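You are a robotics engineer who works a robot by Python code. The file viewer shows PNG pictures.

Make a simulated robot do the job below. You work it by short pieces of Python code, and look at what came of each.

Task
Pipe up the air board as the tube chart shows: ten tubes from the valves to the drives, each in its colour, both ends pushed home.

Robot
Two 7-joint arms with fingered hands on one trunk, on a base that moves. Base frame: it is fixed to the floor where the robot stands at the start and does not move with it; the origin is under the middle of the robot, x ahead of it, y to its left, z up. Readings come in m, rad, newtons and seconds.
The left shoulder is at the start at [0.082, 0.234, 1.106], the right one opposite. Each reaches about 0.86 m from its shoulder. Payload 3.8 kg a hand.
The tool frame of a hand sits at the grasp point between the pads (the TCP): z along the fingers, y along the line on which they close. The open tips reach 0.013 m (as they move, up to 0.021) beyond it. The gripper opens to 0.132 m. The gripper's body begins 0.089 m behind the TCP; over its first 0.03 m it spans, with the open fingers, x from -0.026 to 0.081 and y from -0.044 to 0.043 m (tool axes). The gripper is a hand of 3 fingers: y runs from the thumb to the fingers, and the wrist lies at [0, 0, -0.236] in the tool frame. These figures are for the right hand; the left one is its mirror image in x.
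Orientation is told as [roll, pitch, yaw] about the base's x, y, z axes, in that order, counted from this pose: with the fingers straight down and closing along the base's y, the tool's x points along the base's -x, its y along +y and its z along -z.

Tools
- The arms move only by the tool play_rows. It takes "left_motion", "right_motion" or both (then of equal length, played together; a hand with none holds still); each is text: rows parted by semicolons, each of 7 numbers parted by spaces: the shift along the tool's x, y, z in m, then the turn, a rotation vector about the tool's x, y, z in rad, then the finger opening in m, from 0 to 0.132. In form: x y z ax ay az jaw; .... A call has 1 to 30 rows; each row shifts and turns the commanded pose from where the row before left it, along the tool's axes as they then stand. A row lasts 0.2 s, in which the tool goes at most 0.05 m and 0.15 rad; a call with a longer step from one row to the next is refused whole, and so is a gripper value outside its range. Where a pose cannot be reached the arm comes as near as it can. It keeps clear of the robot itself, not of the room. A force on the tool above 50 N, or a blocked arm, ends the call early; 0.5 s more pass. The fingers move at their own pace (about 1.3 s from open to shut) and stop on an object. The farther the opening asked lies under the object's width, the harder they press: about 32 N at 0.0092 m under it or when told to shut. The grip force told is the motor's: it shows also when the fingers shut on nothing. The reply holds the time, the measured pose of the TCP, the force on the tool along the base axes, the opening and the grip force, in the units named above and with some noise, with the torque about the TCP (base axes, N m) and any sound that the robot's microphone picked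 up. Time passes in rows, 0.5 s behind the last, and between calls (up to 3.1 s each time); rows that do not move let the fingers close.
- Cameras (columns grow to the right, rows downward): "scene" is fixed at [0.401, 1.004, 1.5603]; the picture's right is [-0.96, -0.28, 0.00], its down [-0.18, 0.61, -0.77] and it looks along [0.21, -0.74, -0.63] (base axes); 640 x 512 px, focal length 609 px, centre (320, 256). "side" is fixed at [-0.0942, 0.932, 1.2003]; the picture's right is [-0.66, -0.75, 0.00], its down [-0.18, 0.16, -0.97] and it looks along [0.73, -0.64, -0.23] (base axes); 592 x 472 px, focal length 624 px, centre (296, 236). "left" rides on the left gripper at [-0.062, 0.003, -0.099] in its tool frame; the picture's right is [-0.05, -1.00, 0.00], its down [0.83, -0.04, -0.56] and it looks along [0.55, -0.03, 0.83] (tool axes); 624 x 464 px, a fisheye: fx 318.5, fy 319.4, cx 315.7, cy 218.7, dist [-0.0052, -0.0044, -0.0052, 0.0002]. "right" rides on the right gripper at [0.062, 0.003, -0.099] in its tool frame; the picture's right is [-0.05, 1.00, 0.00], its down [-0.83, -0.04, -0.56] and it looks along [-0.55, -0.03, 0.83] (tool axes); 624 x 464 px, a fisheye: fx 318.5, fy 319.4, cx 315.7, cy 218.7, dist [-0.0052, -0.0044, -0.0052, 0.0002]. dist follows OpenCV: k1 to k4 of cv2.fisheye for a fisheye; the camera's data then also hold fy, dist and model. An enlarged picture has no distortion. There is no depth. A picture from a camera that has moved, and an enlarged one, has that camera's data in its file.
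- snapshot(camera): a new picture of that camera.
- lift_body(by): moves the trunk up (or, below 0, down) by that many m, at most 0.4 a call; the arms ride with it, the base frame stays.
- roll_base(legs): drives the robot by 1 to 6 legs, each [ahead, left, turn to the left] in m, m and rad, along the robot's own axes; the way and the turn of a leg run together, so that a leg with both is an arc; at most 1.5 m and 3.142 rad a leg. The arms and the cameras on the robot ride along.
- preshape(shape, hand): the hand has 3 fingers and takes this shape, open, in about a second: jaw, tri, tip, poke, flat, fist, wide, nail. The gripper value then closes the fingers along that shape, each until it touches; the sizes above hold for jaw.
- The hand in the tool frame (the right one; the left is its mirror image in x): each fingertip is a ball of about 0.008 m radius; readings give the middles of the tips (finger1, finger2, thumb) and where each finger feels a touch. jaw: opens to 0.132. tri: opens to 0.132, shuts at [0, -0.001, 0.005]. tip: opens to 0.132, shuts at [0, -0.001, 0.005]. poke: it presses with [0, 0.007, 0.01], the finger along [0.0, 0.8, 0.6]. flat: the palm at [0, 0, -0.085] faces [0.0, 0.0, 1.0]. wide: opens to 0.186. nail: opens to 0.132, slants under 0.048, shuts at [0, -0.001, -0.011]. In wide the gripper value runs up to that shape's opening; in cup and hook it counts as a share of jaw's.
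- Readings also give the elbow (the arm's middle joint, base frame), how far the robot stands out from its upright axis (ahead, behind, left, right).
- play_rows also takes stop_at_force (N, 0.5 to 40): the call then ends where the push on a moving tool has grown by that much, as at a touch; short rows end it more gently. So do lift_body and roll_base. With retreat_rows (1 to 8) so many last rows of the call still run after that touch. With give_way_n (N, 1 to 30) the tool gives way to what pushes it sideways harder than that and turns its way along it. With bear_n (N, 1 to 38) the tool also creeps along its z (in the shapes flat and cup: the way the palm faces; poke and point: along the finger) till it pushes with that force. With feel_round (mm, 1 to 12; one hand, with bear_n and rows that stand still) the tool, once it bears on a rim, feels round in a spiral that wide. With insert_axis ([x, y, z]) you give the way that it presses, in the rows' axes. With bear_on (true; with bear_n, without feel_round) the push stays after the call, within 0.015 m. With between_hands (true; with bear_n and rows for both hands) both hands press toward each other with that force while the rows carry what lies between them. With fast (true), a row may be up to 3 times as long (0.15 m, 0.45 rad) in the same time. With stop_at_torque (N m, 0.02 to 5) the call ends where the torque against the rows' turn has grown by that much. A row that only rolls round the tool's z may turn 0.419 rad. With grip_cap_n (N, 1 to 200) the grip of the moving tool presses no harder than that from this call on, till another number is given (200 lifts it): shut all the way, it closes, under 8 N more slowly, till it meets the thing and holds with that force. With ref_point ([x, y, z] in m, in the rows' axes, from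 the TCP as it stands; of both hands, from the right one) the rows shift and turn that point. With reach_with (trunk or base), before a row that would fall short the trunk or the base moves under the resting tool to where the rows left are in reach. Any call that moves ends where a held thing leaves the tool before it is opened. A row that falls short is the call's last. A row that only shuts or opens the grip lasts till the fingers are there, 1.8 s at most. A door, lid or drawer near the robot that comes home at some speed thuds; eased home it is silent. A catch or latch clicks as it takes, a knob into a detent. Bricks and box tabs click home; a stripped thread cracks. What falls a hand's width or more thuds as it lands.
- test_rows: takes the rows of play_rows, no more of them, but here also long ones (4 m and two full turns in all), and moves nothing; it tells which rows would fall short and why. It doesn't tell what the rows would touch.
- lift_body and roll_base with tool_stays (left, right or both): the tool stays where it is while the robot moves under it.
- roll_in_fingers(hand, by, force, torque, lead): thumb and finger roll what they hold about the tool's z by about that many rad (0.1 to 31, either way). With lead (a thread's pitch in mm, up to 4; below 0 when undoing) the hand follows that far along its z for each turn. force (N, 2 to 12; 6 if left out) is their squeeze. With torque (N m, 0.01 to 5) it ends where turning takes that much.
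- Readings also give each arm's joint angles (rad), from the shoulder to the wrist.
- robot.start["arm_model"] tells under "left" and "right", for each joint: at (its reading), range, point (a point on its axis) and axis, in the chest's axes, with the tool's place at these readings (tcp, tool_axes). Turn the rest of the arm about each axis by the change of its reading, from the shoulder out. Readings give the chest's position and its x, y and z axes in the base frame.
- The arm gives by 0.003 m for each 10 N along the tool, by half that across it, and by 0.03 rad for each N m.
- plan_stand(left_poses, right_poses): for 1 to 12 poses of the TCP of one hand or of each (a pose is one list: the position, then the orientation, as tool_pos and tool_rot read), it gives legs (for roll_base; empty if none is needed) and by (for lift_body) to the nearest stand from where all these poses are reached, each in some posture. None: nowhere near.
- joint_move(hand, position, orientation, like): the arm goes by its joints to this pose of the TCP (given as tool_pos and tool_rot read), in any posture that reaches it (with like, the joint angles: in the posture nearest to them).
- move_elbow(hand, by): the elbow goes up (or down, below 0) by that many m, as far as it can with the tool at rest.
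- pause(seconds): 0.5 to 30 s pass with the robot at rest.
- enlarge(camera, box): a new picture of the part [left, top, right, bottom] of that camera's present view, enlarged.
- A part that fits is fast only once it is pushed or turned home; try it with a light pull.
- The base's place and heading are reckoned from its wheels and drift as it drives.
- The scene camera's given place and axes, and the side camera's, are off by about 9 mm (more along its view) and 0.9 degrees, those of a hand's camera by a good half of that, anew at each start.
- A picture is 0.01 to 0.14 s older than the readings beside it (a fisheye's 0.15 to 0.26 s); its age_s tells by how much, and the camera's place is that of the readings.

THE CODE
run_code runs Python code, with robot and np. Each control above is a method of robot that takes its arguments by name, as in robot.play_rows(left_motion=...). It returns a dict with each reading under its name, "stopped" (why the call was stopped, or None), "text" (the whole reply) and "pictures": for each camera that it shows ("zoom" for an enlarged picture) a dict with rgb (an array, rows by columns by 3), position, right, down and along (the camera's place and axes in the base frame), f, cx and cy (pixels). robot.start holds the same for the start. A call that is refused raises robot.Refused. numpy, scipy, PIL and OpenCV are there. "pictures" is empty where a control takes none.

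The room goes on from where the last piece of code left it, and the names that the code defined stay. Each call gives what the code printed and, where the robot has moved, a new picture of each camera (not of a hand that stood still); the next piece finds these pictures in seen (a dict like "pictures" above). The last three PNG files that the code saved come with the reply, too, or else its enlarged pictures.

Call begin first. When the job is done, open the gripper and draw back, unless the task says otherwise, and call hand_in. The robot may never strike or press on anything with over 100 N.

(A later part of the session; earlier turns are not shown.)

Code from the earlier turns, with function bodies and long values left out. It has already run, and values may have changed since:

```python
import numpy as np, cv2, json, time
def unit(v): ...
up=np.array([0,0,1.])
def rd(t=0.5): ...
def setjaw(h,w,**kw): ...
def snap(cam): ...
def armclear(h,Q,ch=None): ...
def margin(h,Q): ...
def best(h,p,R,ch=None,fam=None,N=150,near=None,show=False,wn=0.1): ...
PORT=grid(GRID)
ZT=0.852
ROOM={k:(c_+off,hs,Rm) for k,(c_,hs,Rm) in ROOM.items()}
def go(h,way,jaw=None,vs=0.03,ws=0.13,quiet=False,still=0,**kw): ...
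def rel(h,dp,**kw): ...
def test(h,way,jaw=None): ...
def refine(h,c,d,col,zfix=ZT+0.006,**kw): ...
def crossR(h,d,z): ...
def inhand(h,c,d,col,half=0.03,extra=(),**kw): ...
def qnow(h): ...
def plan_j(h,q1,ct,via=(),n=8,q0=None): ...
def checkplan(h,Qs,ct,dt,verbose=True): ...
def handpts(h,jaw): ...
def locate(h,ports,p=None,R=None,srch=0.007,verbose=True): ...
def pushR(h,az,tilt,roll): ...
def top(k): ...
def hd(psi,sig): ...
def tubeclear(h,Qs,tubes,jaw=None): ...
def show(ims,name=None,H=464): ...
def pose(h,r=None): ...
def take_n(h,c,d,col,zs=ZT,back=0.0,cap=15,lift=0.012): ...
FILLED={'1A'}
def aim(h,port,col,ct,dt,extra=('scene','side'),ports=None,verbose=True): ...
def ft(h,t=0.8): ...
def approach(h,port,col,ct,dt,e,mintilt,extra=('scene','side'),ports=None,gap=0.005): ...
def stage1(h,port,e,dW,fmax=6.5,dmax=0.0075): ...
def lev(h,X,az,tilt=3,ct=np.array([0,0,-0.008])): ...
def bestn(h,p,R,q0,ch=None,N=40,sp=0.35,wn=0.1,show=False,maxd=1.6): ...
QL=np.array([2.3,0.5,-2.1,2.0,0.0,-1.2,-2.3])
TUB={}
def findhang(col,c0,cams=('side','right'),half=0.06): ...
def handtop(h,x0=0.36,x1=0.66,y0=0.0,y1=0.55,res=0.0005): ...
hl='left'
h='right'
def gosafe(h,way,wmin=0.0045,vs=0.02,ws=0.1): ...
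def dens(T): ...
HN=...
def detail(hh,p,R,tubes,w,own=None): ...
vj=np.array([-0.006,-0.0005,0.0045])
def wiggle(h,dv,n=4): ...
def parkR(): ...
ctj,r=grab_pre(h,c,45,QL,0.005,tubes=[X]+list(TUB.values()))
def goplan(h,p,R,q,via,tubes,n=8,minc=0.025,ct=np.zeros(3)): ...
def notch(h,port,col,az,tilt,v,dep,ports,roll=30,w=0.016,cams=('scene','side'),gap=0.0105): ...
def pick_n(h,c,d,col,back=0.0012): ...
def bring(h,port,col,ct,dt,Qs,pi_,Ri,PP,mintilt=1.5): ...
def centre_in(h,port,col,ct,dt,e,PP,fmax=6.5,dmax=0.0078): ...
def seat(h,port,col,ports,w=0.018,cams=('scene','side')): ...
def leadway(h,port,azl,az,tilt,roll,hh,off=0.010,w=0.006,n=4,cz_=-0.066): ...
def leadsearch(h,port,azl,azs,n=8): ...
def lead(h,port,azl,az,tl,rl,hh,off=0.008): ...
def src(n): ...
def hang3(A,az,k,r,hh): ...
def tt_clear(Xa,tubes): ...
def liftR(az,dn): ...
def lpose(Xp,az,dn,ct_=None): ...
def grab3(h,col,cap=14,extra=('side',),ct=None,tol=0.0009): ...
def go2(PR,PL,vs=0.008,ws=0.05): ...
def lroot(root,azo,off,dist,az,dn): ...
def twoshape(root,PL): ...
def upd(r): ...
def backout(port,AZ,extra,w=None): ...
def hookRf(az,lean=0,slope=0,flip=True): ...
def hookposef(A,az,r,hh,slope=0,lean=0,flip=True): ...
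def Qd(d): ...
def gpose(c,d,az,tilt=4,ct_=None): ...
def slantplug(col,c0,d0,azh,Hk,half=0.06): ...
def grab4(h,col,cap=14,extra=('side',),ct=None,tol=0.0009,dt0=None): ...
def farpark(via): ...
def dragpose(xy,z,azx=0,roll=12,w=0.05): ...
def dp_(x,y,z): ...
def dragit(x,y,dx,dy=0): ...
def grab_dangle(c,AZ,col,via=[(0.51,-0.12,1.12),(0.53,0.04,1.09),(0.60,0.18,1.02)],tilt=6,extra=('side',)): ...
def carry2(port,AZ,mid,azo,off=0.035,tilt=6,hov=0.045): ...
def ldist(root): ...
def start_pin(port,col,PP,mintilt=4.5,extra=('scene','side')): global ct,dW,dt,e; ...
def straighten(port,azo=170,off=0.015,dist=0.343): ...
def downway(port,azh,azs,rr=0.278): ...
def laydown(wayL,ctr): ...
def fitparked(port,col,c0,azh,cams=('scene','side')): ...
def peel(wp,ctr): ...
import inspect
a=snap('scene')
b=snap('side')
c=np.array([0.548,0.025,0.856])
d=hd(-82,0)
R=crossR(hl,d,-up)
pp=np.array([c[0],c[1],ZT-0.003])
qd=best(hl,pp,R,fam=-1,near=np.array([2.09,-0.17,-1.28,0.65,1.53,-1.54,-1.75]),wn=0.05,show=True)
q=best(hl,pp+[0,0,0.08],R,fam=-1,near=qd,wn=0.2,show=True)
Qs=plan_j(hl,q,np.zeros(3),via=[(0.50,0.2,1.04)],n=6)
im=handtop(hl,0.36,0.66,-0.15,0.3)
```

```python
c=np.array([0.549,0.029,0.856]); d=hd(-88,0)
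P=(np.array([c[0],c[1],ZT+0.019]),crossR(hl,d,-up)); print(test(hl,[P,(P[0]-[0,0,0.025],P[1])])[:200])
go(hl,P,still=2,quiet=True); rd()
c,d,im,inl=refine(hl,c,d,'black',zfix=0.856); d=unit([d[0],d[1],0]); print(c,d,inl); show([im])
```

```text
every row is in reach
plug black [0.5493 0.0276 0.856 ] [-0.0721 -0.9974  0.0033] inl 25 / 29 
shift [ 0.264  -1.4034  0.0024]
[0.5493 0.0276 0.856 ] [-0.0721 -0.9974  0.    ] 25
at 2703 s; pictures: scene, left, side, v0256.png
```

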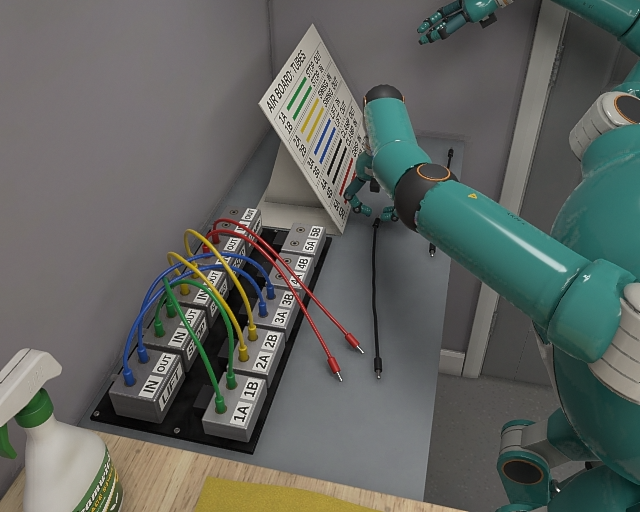

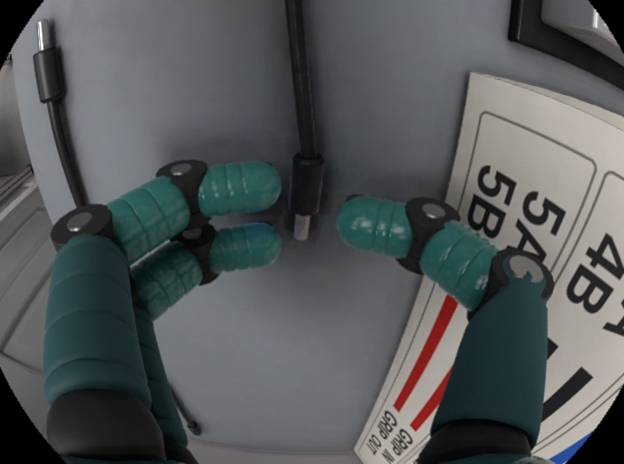

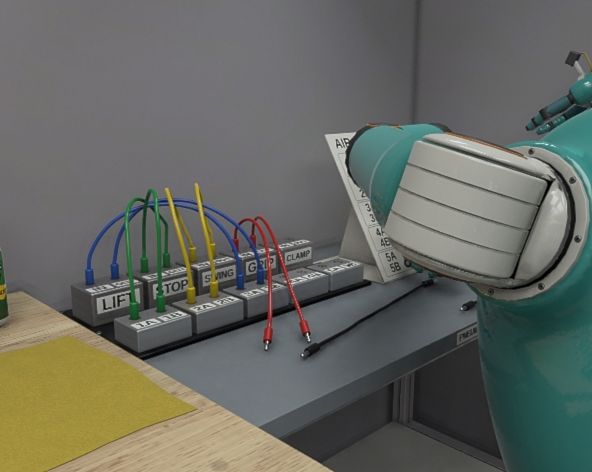

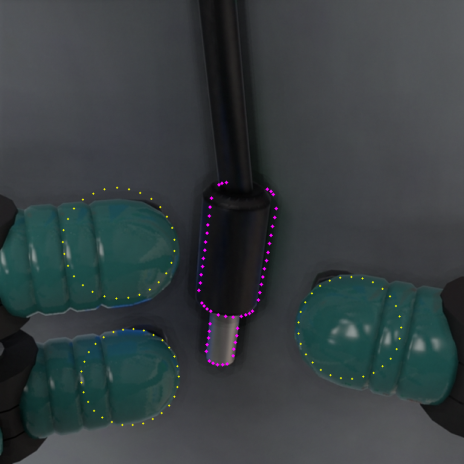

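```python
c=np.array([0.5488,0.0276,0.856]); d=hd(-91,0)
H=handpts(hl,0.018); R=crossR(hl,d,-up); X=np.array([c[0],c[1],ZT-0.003])+H[:,:3]@R.T
cc,hh_,RR=ROOM['chart']; L=np.abs((X-cc)@RR)-hh_; print('chart',(np.linalg.norm(np.maximum(L,0),axis=1)-H[:,3]).min())
out=take_n(hl,c,d,'black',back=0.0012)
if out is not None:
    ctl,dtl,ims=inhand(hl,np.array([0.002,-0.0015,-0.009]),np.array([1.,0,0]),'black',ranges=(0.002,0.001,0.0008),prior=lambda c,d:[(c[2]+0.0085)*1000,d[2]*100]); print(ctl,dtl); show(out[2]+ims)
```

```text
chart 0.011649911202050894
probe 17.0 of 24.0 mm stopped F [0.2, 0.5, 0.6] touch None []
tips z-zs [6.3 6.2 7. ] tcp z-zs -4.7
left at [0.5492 0.0293 0.8471] cmd-meas [-1.1 -0.5 -3.1] 0.1deg F [-0.8, -1.4, 4.2] w 0.0174 g 0.0 q [ 2.12 -0.13 -1.32  0.7   1.59 -1.52 -1.88]
w 0.0077 14.1 [[-0.0125, 0.0104, -0.0102], [0.0121, 0.0106, -0.0106], [-0.0003, -0.0125, -0.0127]] [[-0.0108, 0.006, -0.0106], [0.0105, 0.0055, -0.0108], [0.0009, -0.006, -0.0116]]
plug black [ 0.0017 -0.0012 -0.0078] [ 0.9991  0.0078 -0.0415] inl 33 / 36 
plug black [ 0.0015 -0.0013 -0.0085] [ 1.      0.0069 -0.0002] inl 30 / 34 
[ 0.0015 -0.0013 -0.0085] [ 1.      0.0069 -0.0002]
at 2710 s; pictures: scene, left, side, v0257.png
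```

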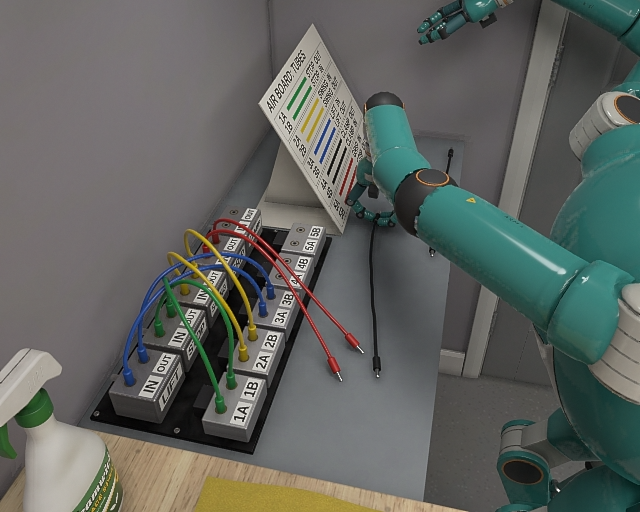

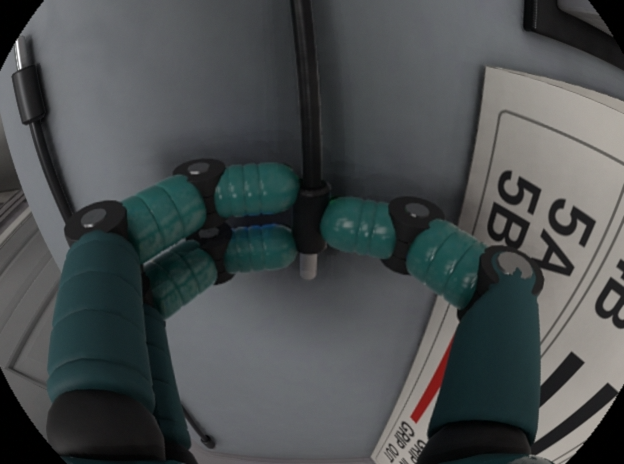

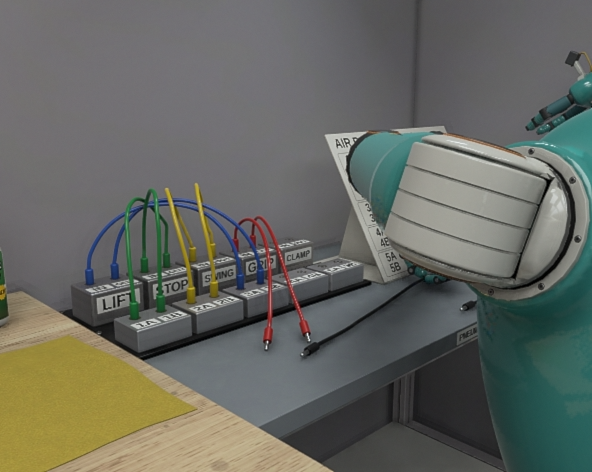

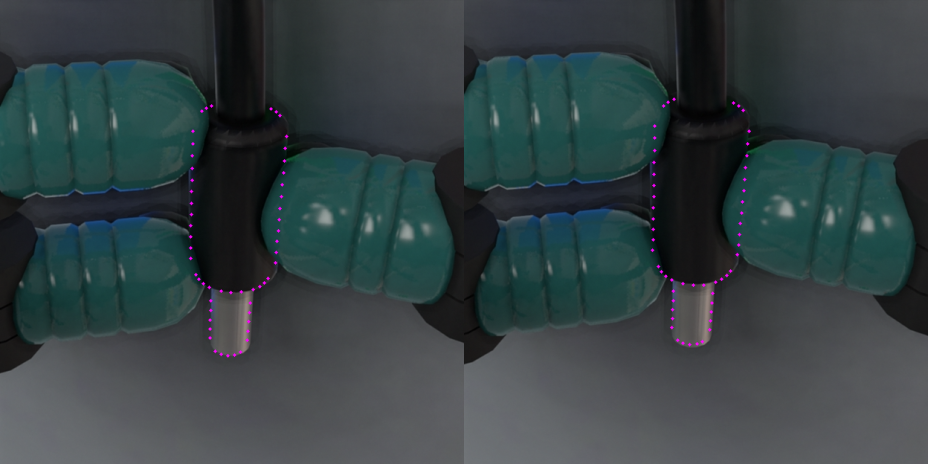

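```python
ok,im2=peel([([0.535,0.035,0.92],-90,88),([0.505,0.06,1.0],-82,78),([0.49,0.10,1.09],-66,62),([0.49,0.135,1.18],-48,45),([0.50,0.155,1.235],-34,33),([0.51,0.17,1.275],-28,26)],[0.50,0.24,0.95]); print(ok); 
if im2: show(im2[1:])
```

```text
[-0.07 -0.04  0.  ] 0.0077
[-0.18  0.25 -0.04] 0.0077
[ 0.05 -0.07 -0.29] 0.0077
[ 0.16  0.13 -0.2 ] 0.0076
left at [0.5047 0.1501 1.2326] cmd-meas [-0.2  0.3 -3.5] 0.3deg F [-0.8, -1.0, -0.2] w 0.0076 g 15.3 q [ 2.43  0.69 -0.92  2.02  1.27 -1.59 -0.24]
[ 0.13 -0.35 -0.03] 0.0076
left at [0.5152 0.1669 1.2727] cmd-meas [ 0.3 -1.4 -2.8] 0.2deg F [0.9, 0.3, -0.4] w 0.0069 g 15.6 q [ 2.48  0.72 -0.92  2.02  1.19 -1.65 -0.18]
[ 0.2   0.28 -0.23] 0.0069
True
at 2728 s; pictures: scene, left, side, v0258.png
```

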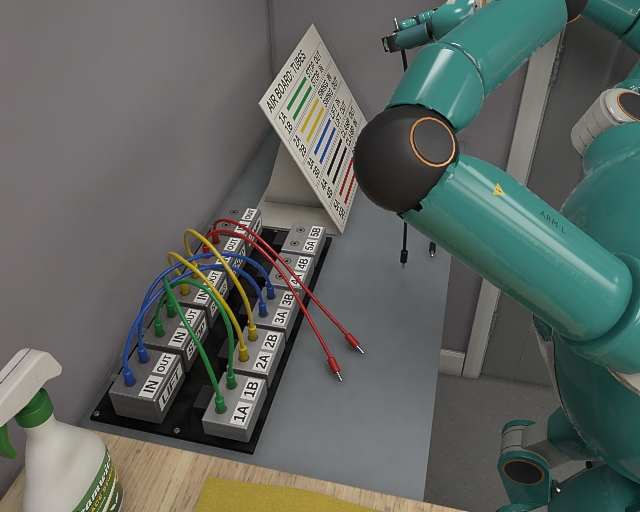

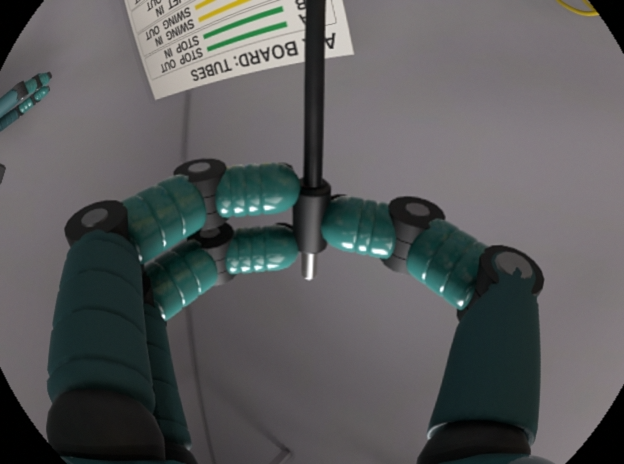

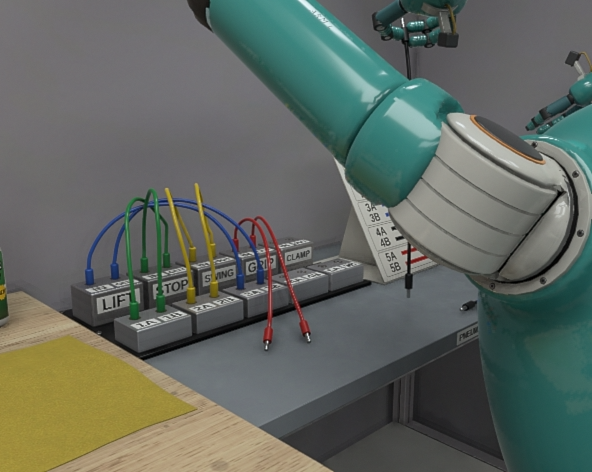

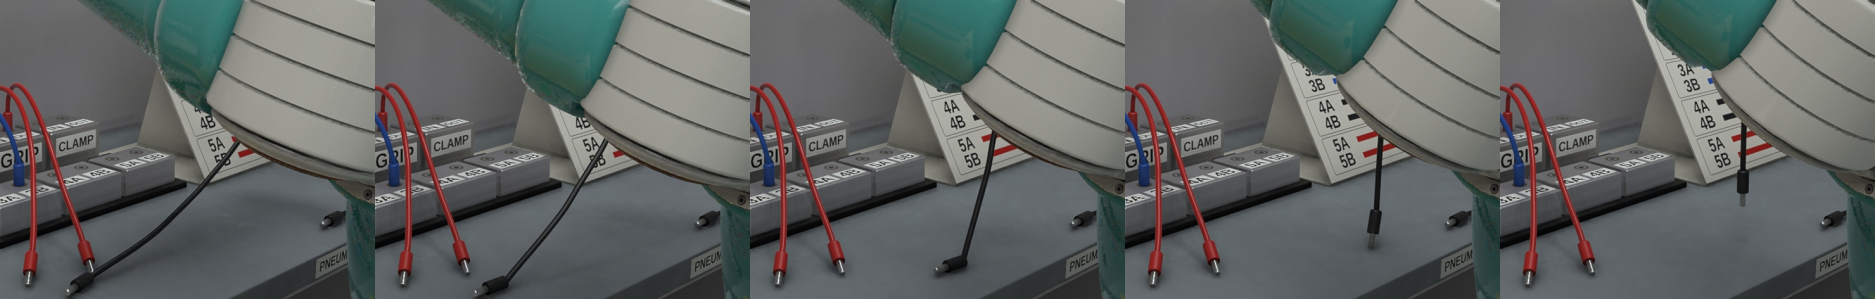

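```python
def chartclear(hh,p,R,w):
    H=handpts(hh,w); X=p+H[:,:3]@R.T; o=[]
    for k in ('chart','chartleg','valves'):
        cc,hh_,RR=ROOM[k]; L=np.abs((X-cc)@RR)-hh_; D=np.linalg.norm(np.maximum(L,0),axis=1)-H[:,3]; o.append('%s %s %.0f'%(k,HN[D.argmin()],D.min()*1e3))
    return ' '.join(o)
PS=PORT['CLAMP_OUT']
for az in (-15,-10,-5,0,5):
    Pi=lev(h,PS+[0,0,0.018],az,7,ctj); q=bestn(h,*Pi,QL,wn=0.02); T_={k:TUB[k] for k in ('r_2',)}
    print(az,'ins',detail(h,*Pi,T_,0.008),chartclear(h,*Pi,0.008),None if q is None else (np.round(q,2),round(float(margin(h,q)),2),np.round(armclear(h,q)[0],3)))
    R=pushR(h,az,10,30); Pp=(top('CLAMP_OUT')+[0,0,0.012]-R@vj,R); q=bestn(h,*Pp,QL,wn=0.02);print('    push',detail(h,*Pp,T_,0.016),chartclear(h,*Pp,0.016),None if q is None else (round(float(margin(h,q)),2),np.round(armclear(h,q)[0],3)))
print(QL, FILLED)
```

```text
-15 ins r_2 Tkn 38 | drives F2tip -2 chart F1base 29 chartleg F1kn 31 valves box 4 (array([ 2.12,  0.68, -2.08,  1.7 ,  0.27, -1.52, -2.41]), 0.49, np.float64(0.047))
    push r_2 Tkn 39 | drives Tkn 14 chart F2base 24 chartleg F2kn 31 valves box 37 (0.23, np.float64(0.073))
-10 ins r_2 Tkn 43 | drives F2tip -2 chart p3 20 chartleg F1kn 26 valves box 4 (array([ 2.09,  0.75, -2.05,  1.76,  0.16, -1.46, -2.44]), 0.52, np.float64(0.05))
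    push r_2 Tkn 44 | drives Tkn 14 chart F2base 20 chartleg F2kn 27 valves box 37 (0.22, np.float64(0.075))
-5 ins r_2 Tkn 48 | drives F2tip -2 chart p3 9 chartleg F1kn 22 valves box 4 (array([ 2.09,  0.81, -2.07,  1.8 ,  0.07, -1.39, -2.43]), 0.5, np.float64(0.053))
    push r_2 Tmid 49 | drives Tkn 14 chart p3 14 chartleg F2kn 22 valves box 37 (0.23, np.float64(0.077))
0 ins r_2 Tmid 53 | drives F2tip -2 chart p3 -1 chartleg F1kn 17 valves box 4 (array([ 2.07,  0.87, -2.06,  1.83, -0.03, -1.3 , -2.44]), 0.51, np.float64(0.054))
    push r_2 Tmid 52 | chart p3 4 chart p3 4 chartleg F2kn 18 valves box 37 (0.23, np.float64(0.071))
5 ins r_2 Tmid 55 | chart p3 -12 chart p3 -12 chartleg F2kn 13 valves box 4 (array([ 2.02,  0.94, -2.01,  1.84, -0.13, -1.2 , -2.47]), 0.53, np.float64(0.05))
    push r_2 Tmid 54 | chart p3 -6 chart p3 -6 chartleg F2kn 14 valves box 37 (0.23, np.float64(0.064))
[ 2.3  0.5 -2.1  2.   0.  -1.2 -2.3] {'LIFT_IN', 'LIFT_OUT', 'SWING_IN', 'STOP_IN', '2A', 'SWING_OUT', '3B', '2B', '1B', 'GRIP_OUT', '3A', 'STOP_OUT', '1A', 'GRIP_IN'}
at 2728 s; pictures: none, as the robot has not moved
```

```python
way=[lpose(*s) for s in [([0.55,0.17,1.35],-28,22),([0.67,0.168,1.358],-29,16),([0.785,0.16,1.356],-30,10)]]
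tt=test(hl,way); print(tt[:200])
if 'every row' in tt:
    ok=gosafe(hl,way,wmin=0.0035,vs=0.008,ws=0.04); rd(2.0)
    c,ims=findhang('black',np.array([0.768,0.165,0.99]),cams=('side','scene'),half=0.04); print(c); show(ims)
```

```text
every row is in reach
6.9 6.9 6.8 
blob [0.7635 0.1674 0.9872] [0.0008 0.0008]
plug black [0.7654 0.1652 0.9883] [-0.0175 -0.     -0.9998] inl 97 / 101 
[0.7654 0.1652 0.9883]
at 2740 s; pictures: scene, left, side, v0259.png
```

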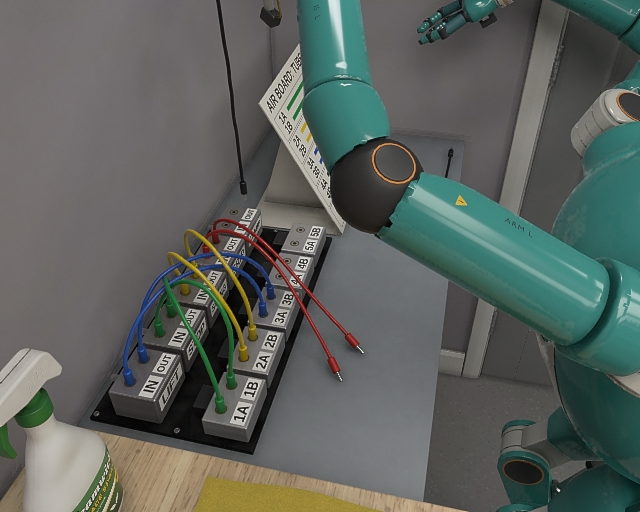

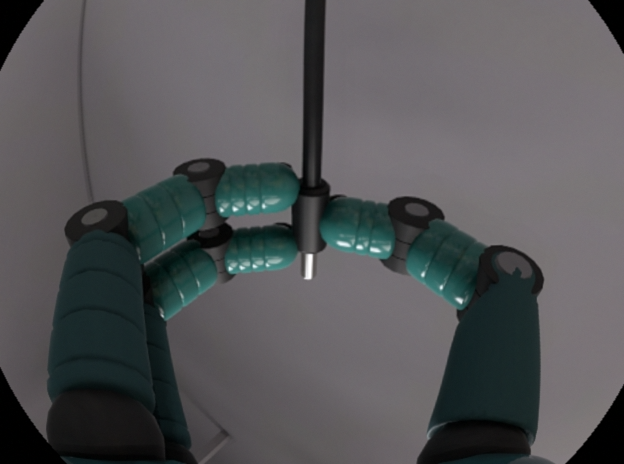

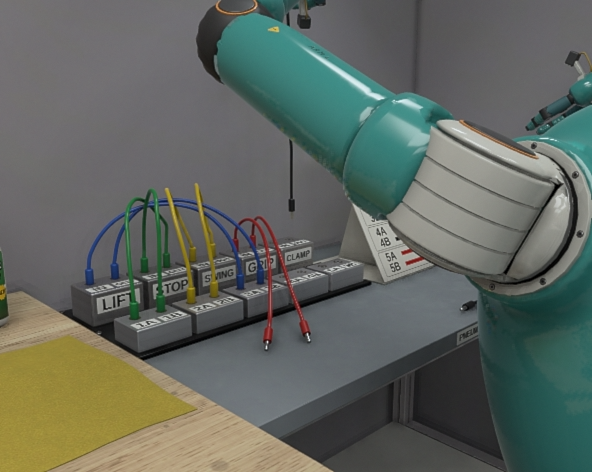

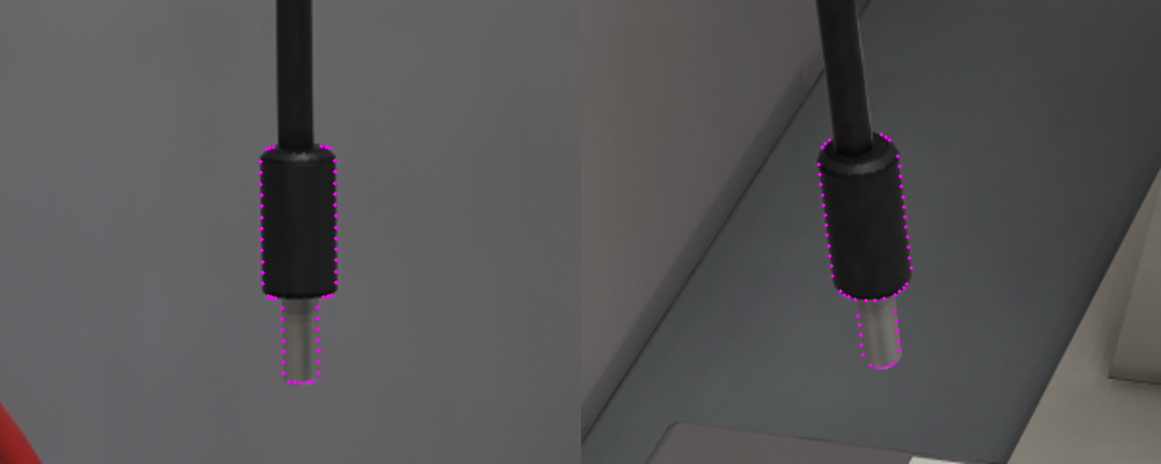

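```python
AZ=-6; ct,dt,ims=grab_dangle(c,AZ,'black',via=[(0.51,-0.12,1.12),(0.52,0.05,1.09),(0.60,0.18,1.03)]); print(ct,dt)
if ims: show(ims)
```

```text
[ 2.38  0.75 -2.18  2.12  0.3  -1.63 -2.31] marg 0.38 arm 0.126 all 0.025
clear 0.021 other 0.199 tubes 0.040
NOT moved
None None
at 2740 s; pictures: scene, right, side
```

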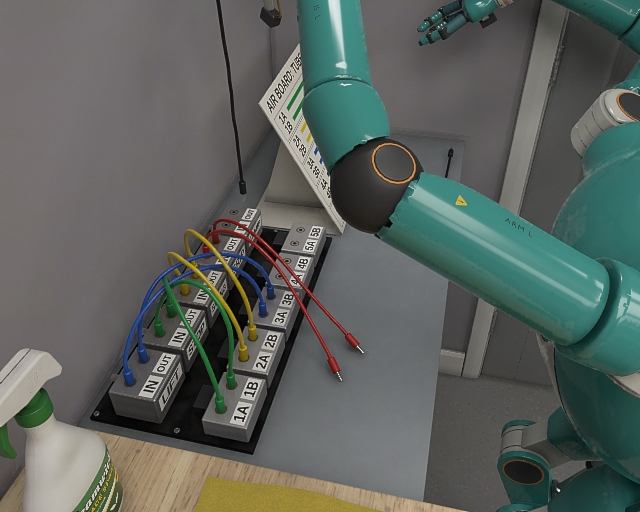

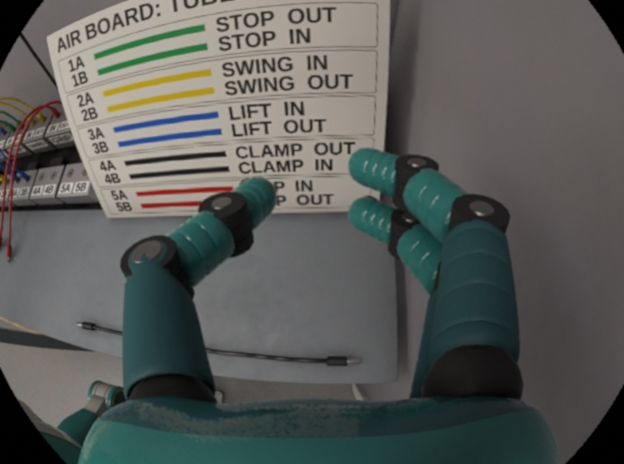

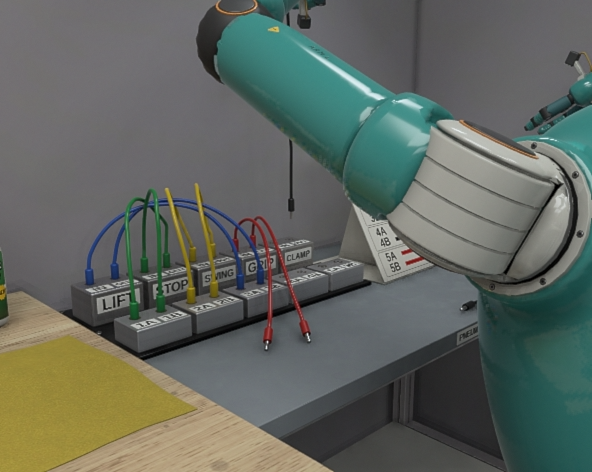

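```python
rel(hl,[0,0.012,0],vs=0.003,quiet=True); rd(2.0)
c,ims0=findhang('black',c+[0,0.012,0],cams=('side','scene'),half=0.04); print(c)
AZ=-6; ct,dt,ims=grab_dangle(c,AZ,'black',via=[(0.51,-0.12,1.12),(0.52,0.05,1.09),(0.595,0.19,1.03)]); print(ct,dt)
if ims: show(ims)
```

```text
blob [0.7669 0.1762 0.9868] [0.0008 0.0008]
plug black [0.7684 0.1739 0.988 ] [-0.0016 -0.0144 -0.9999] inl 89 / 95 
[0.7684 0.1739 0.988 ]
[ 2.38  0.72 -2.18  2.09  0.32 -1.62 -2.31] marg 0.39 arm 0.126 all 0.033
clear 0.028 other 0.199 tubes 0.039
right at [0.7191 0.179  0.9957] cmd-meas [ 0.  -0.4 -0.5] 0.1deg F [0.0, -0.2, -1.3] w 0.0294 g 0.1 q [ 2.38  0.73 -2.16  2.09  0.32 -1.62 -2.32]
plug in tool [-2.7 -2.9 50.5]
plug in tool [-2.6 -2.9 50.3]
[[-3.0, 0.4, 6.1], [-3.1, -0.2, 6.2]] [-0.99  0.03  0.11]
[[-2.4, -0.7, 5.1], [-2.5, -1.1, 4.9]] [-0.99  0.03  0.11]
w 0.0078 13.6 [[0.008, 0.0079, 0.0037], [-0.0112, 0.007, 0.0049], [-0.0008, -0.0052, 0.0042]]
plug black [-0.0033  0.0014  0.005 ] [-0.9935 -0.037   0.1073] inl 37 / 45 
[-0.0033  0.0014  0.005 ] [-0.9935 -0.037   0.1073]
at 2764 s; pictures: scene, right, left, side, v0260.png
```

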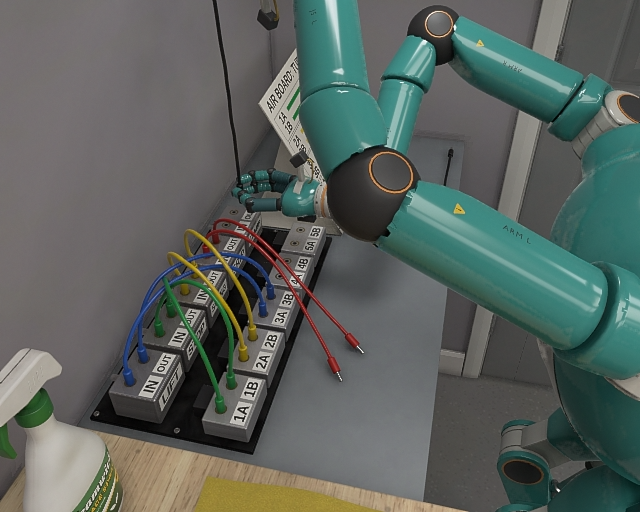

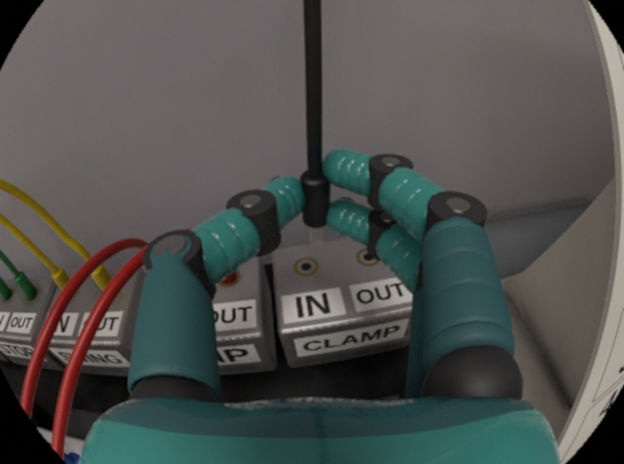

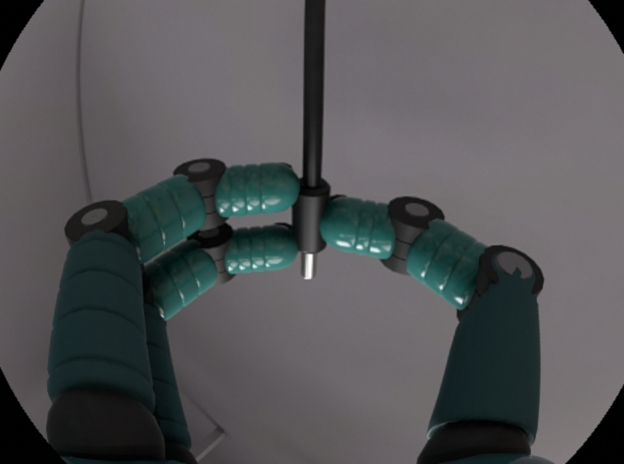

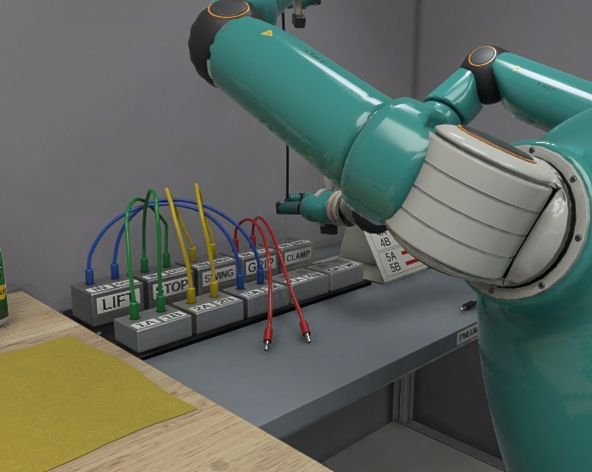

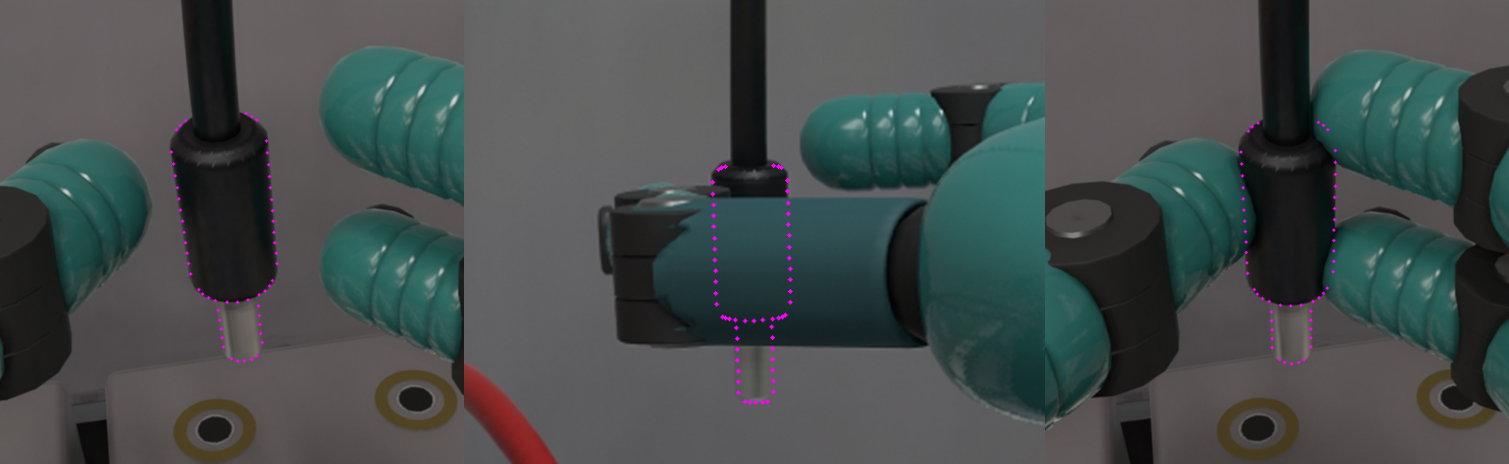

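```python
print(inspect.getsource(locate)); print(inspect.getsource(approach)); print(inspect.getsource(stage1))
ct=np.array([-0.003,0.0008,0.0055]); AZ=-12
ok=carry2('CLAMP_OUT',AZ,[],AZ+60,hov=0.042)
PP=['CLAMP_OUT','CLAMP_IN']
if ok: ct,dt,e,dW,im2=aim(h,'CLAMP_OUT','black',ct,dt,ports=PP); show(im2)
```

```text
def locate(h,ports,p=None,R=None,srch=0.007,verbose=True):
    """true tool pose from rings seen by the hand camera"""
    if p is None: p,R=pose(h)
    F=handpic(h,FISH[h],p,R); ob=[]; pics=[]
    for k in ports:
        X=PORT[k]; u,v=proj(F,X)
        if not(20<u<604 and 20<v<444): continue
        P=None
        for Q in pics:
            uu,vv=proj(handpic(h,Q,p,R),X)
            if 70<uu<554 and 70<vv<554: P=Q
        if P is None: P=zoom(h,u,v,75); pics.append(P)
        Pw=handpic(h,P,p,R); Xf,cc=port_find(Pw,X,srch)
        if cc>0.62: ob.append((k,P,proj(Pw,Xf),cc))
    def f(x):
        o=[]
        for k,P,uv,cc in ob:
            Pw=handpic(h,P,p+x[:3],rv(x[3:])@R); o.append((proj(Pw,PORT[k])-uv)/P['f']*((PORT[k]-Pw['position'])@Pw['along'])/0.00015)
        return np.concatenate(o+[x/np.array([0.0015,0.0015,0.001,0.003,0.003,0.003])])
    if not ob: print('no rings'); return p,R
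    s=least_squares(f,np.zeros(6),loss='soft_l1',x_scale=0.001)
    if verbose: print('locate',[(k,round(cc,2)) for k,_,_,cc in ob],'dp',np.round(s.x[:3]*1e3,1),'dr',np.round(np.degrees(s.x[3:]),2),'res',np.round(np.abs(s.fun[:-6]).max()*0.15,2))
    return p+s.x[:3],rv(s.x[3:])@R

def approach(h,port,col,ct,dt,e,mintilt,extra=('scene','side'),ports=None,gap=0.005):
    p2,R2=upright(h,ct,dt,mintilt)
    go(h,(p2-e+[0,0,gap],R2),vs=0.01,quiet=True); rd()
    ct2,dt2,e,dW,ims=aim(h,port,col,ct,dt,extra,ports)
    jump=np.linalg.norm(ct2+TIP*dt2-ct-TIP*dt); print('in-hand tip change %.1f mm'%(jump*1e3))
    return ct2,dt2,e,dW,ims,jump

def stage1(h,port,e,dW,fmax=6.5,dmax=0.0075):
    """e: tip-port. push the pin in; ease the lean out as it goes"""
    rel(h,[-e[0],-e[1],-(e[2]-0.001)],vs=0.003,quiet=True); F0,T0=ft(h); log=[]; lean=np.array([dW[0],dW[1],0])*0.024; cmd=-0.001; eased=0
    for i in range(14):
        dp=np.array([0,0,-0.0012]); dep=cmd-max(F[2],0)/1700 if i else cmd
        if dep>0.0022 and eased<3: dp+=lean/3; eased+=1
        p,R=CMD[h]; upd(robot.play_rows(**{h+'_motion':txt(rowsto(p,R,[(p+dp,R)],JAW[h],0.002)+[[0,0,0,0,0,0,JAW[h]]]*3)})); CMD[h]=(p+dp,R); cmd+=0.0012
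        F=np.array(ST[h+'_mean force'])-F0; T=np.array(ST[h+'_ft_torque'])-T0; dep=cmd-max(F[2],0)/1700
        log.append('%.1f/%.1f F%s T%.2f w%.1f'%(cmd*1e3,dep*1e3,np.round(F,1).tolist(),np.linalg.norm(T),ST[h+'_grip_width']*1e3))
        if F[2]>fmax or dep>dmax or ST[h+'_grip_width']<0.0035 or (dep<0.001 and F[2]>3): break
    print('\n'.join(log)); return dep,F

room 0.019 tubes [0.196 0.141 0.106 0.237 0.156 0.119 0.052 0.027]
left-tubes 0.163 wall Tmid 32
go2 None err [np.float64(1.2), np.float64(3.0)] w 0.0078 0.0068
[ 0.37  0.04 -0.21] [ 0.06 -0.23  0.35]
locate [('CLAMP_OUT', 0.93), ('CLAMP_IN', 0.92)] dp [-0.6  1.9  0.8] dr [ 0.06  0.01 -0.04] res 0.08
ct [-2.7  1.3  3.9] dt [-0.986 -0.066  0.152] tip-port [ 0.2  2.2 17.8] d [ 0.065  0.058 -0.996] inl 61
at 2770 s; pictures: scene, right, left, side, v0261.png
```

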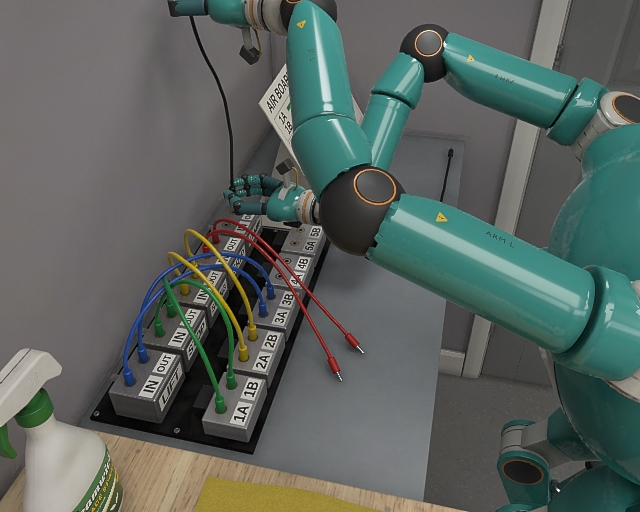

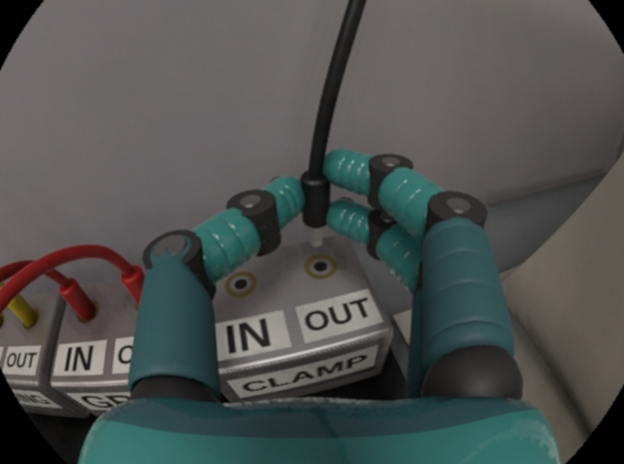

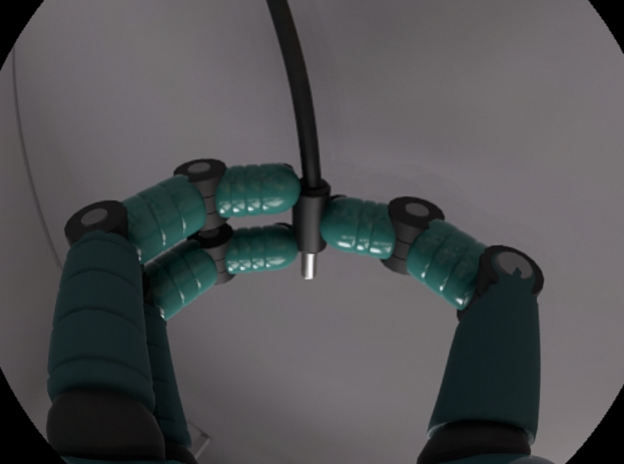

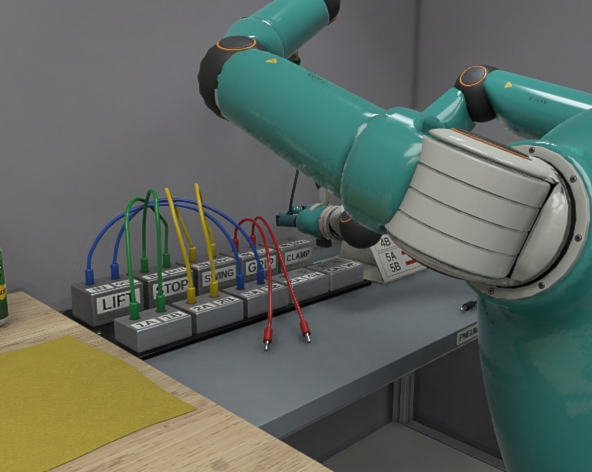

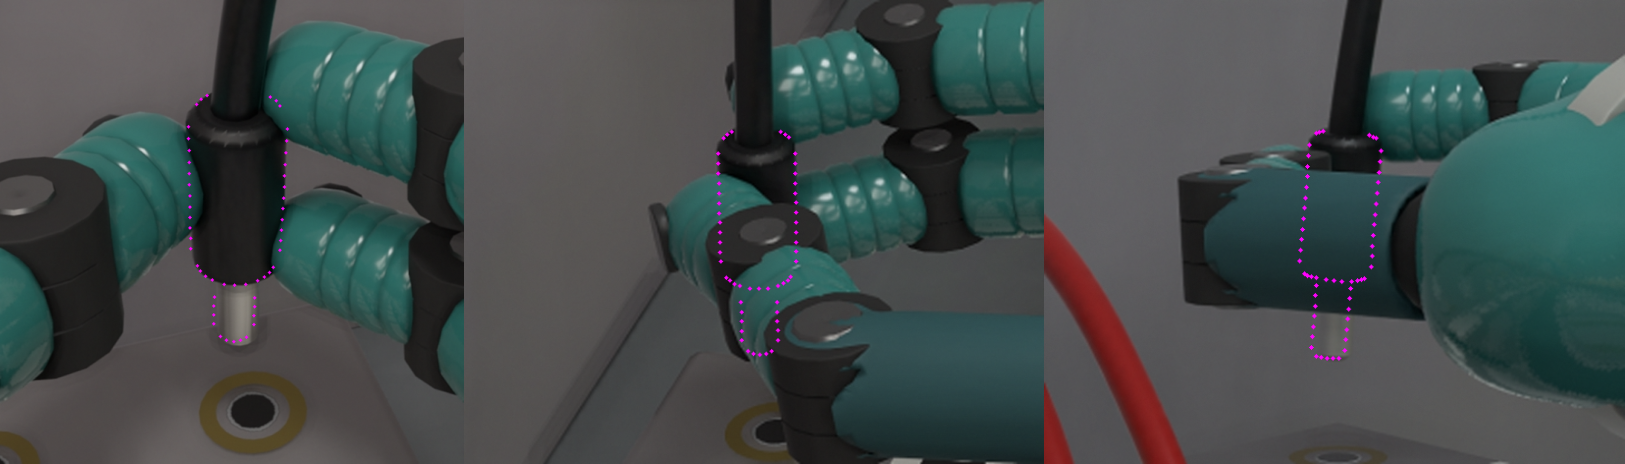

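```python
rel(hl,[0,0,-0.008],vs=0.005,quiet=True)
ct,dt,e,dW,ims,jump=approach(h,'CLAMP_OUT','black',ct,dt,e,5.0,ports=PP); print(chartclear(h,*pose(h),0.008)); show(ims)
```

```text
locate [('CLAMP_OUT', 0.82)] dp [1.4 0.5 0.4] dr [ 0.   -0.01  0.  ] res 0.01
ct [-1.5  1.4  2.3] dt [-0.992 -0.05   0.113] tip-port [-1.8 -0.8  3.8] d [-0.045 -0.007 -0.999] inl 67
in-hand tip change 2.8 mm
chart F1base 24 chartleg F2kn 29 valves box 20
at 2772 s; pictures: scene, right, left, side, v0262.png
```

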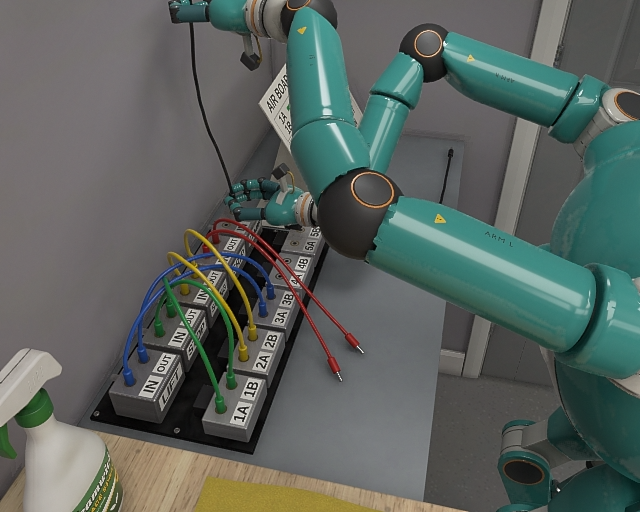

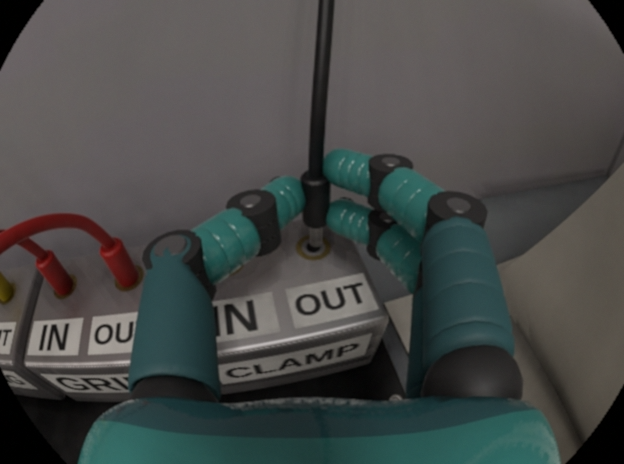

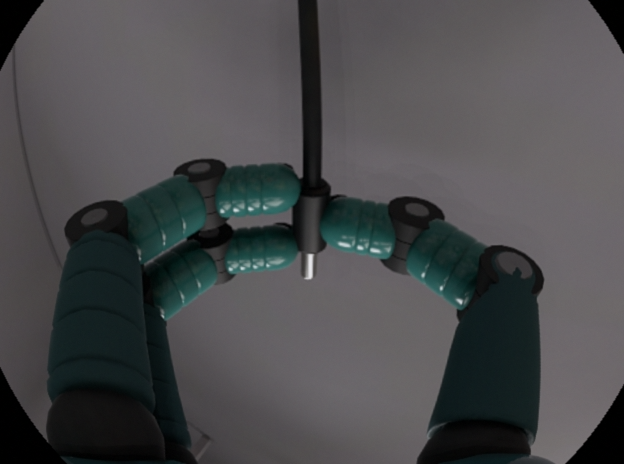

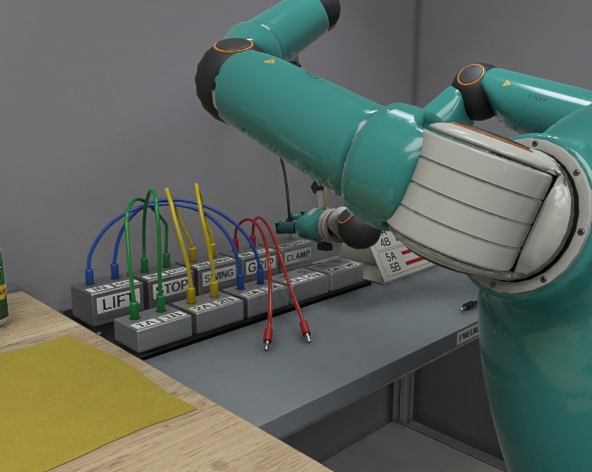

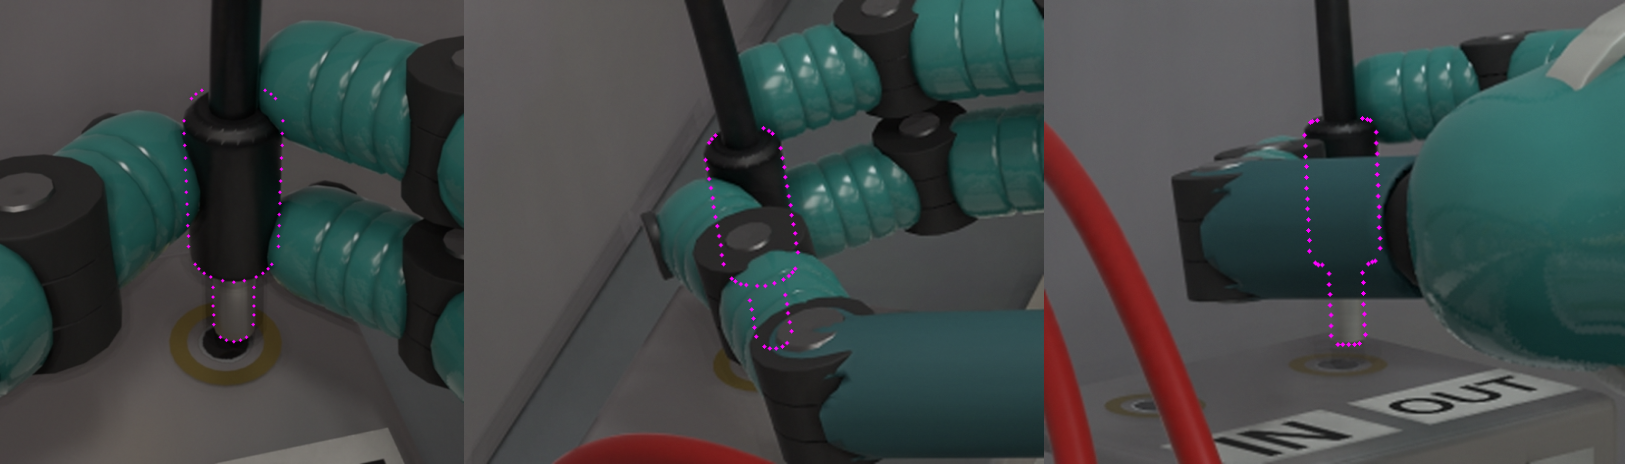

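```python
rel(hl,[0,0,-0.009],vs=0.005,quiet=True)
dep,F=stage1(h,'CLAMP_OUT',e,dW,fmax=6.5,dmax=0.008)
ct,dt,e,dW,ims=aim(h,'CLAMP_OUT','black',ct,dt,ports=PP); show(ims); print(ft(hl)[0])
```

```text
0.2/0.2 F[0.0, 0.3, -0.2] T0.03 w7.8
1.4/1.3 F[-0.0, -0.2, 0.1] T0.08 w7.8
2.6/2.6 F[0.0, 0.1, -0.1] T0.05 w7.9
3.8/3.8 F[0.9, 0.3, -0.4] T0.03 w7.9
5.0/4.6 F[0.4, 0.8, 0.6] T0.06 w7.9
6.2/5.2 F[0.7, 1.0, 1.7] T0.06 w7.9
7.4/5.6 F[1.0, 0.3, 3.0] T0.06 w7.9
8.6/6.4 F[0.5, 0.2, 3.8] T0.09 w7.9
9.8/8.4 F[0.5, -0.1, 2.4] T0.07 w7.9
no rings
ct [-0.7  1.4  2.3] dt [-0.993 -0.083  0.085] tip-port [-1.7  1.1 -7.8] d [-0.064  0.031 -0.997] inl 54
[-0.17  0.04  0.47]
at 2783 s; pictures: scene, right, left, side, v0263.png
```

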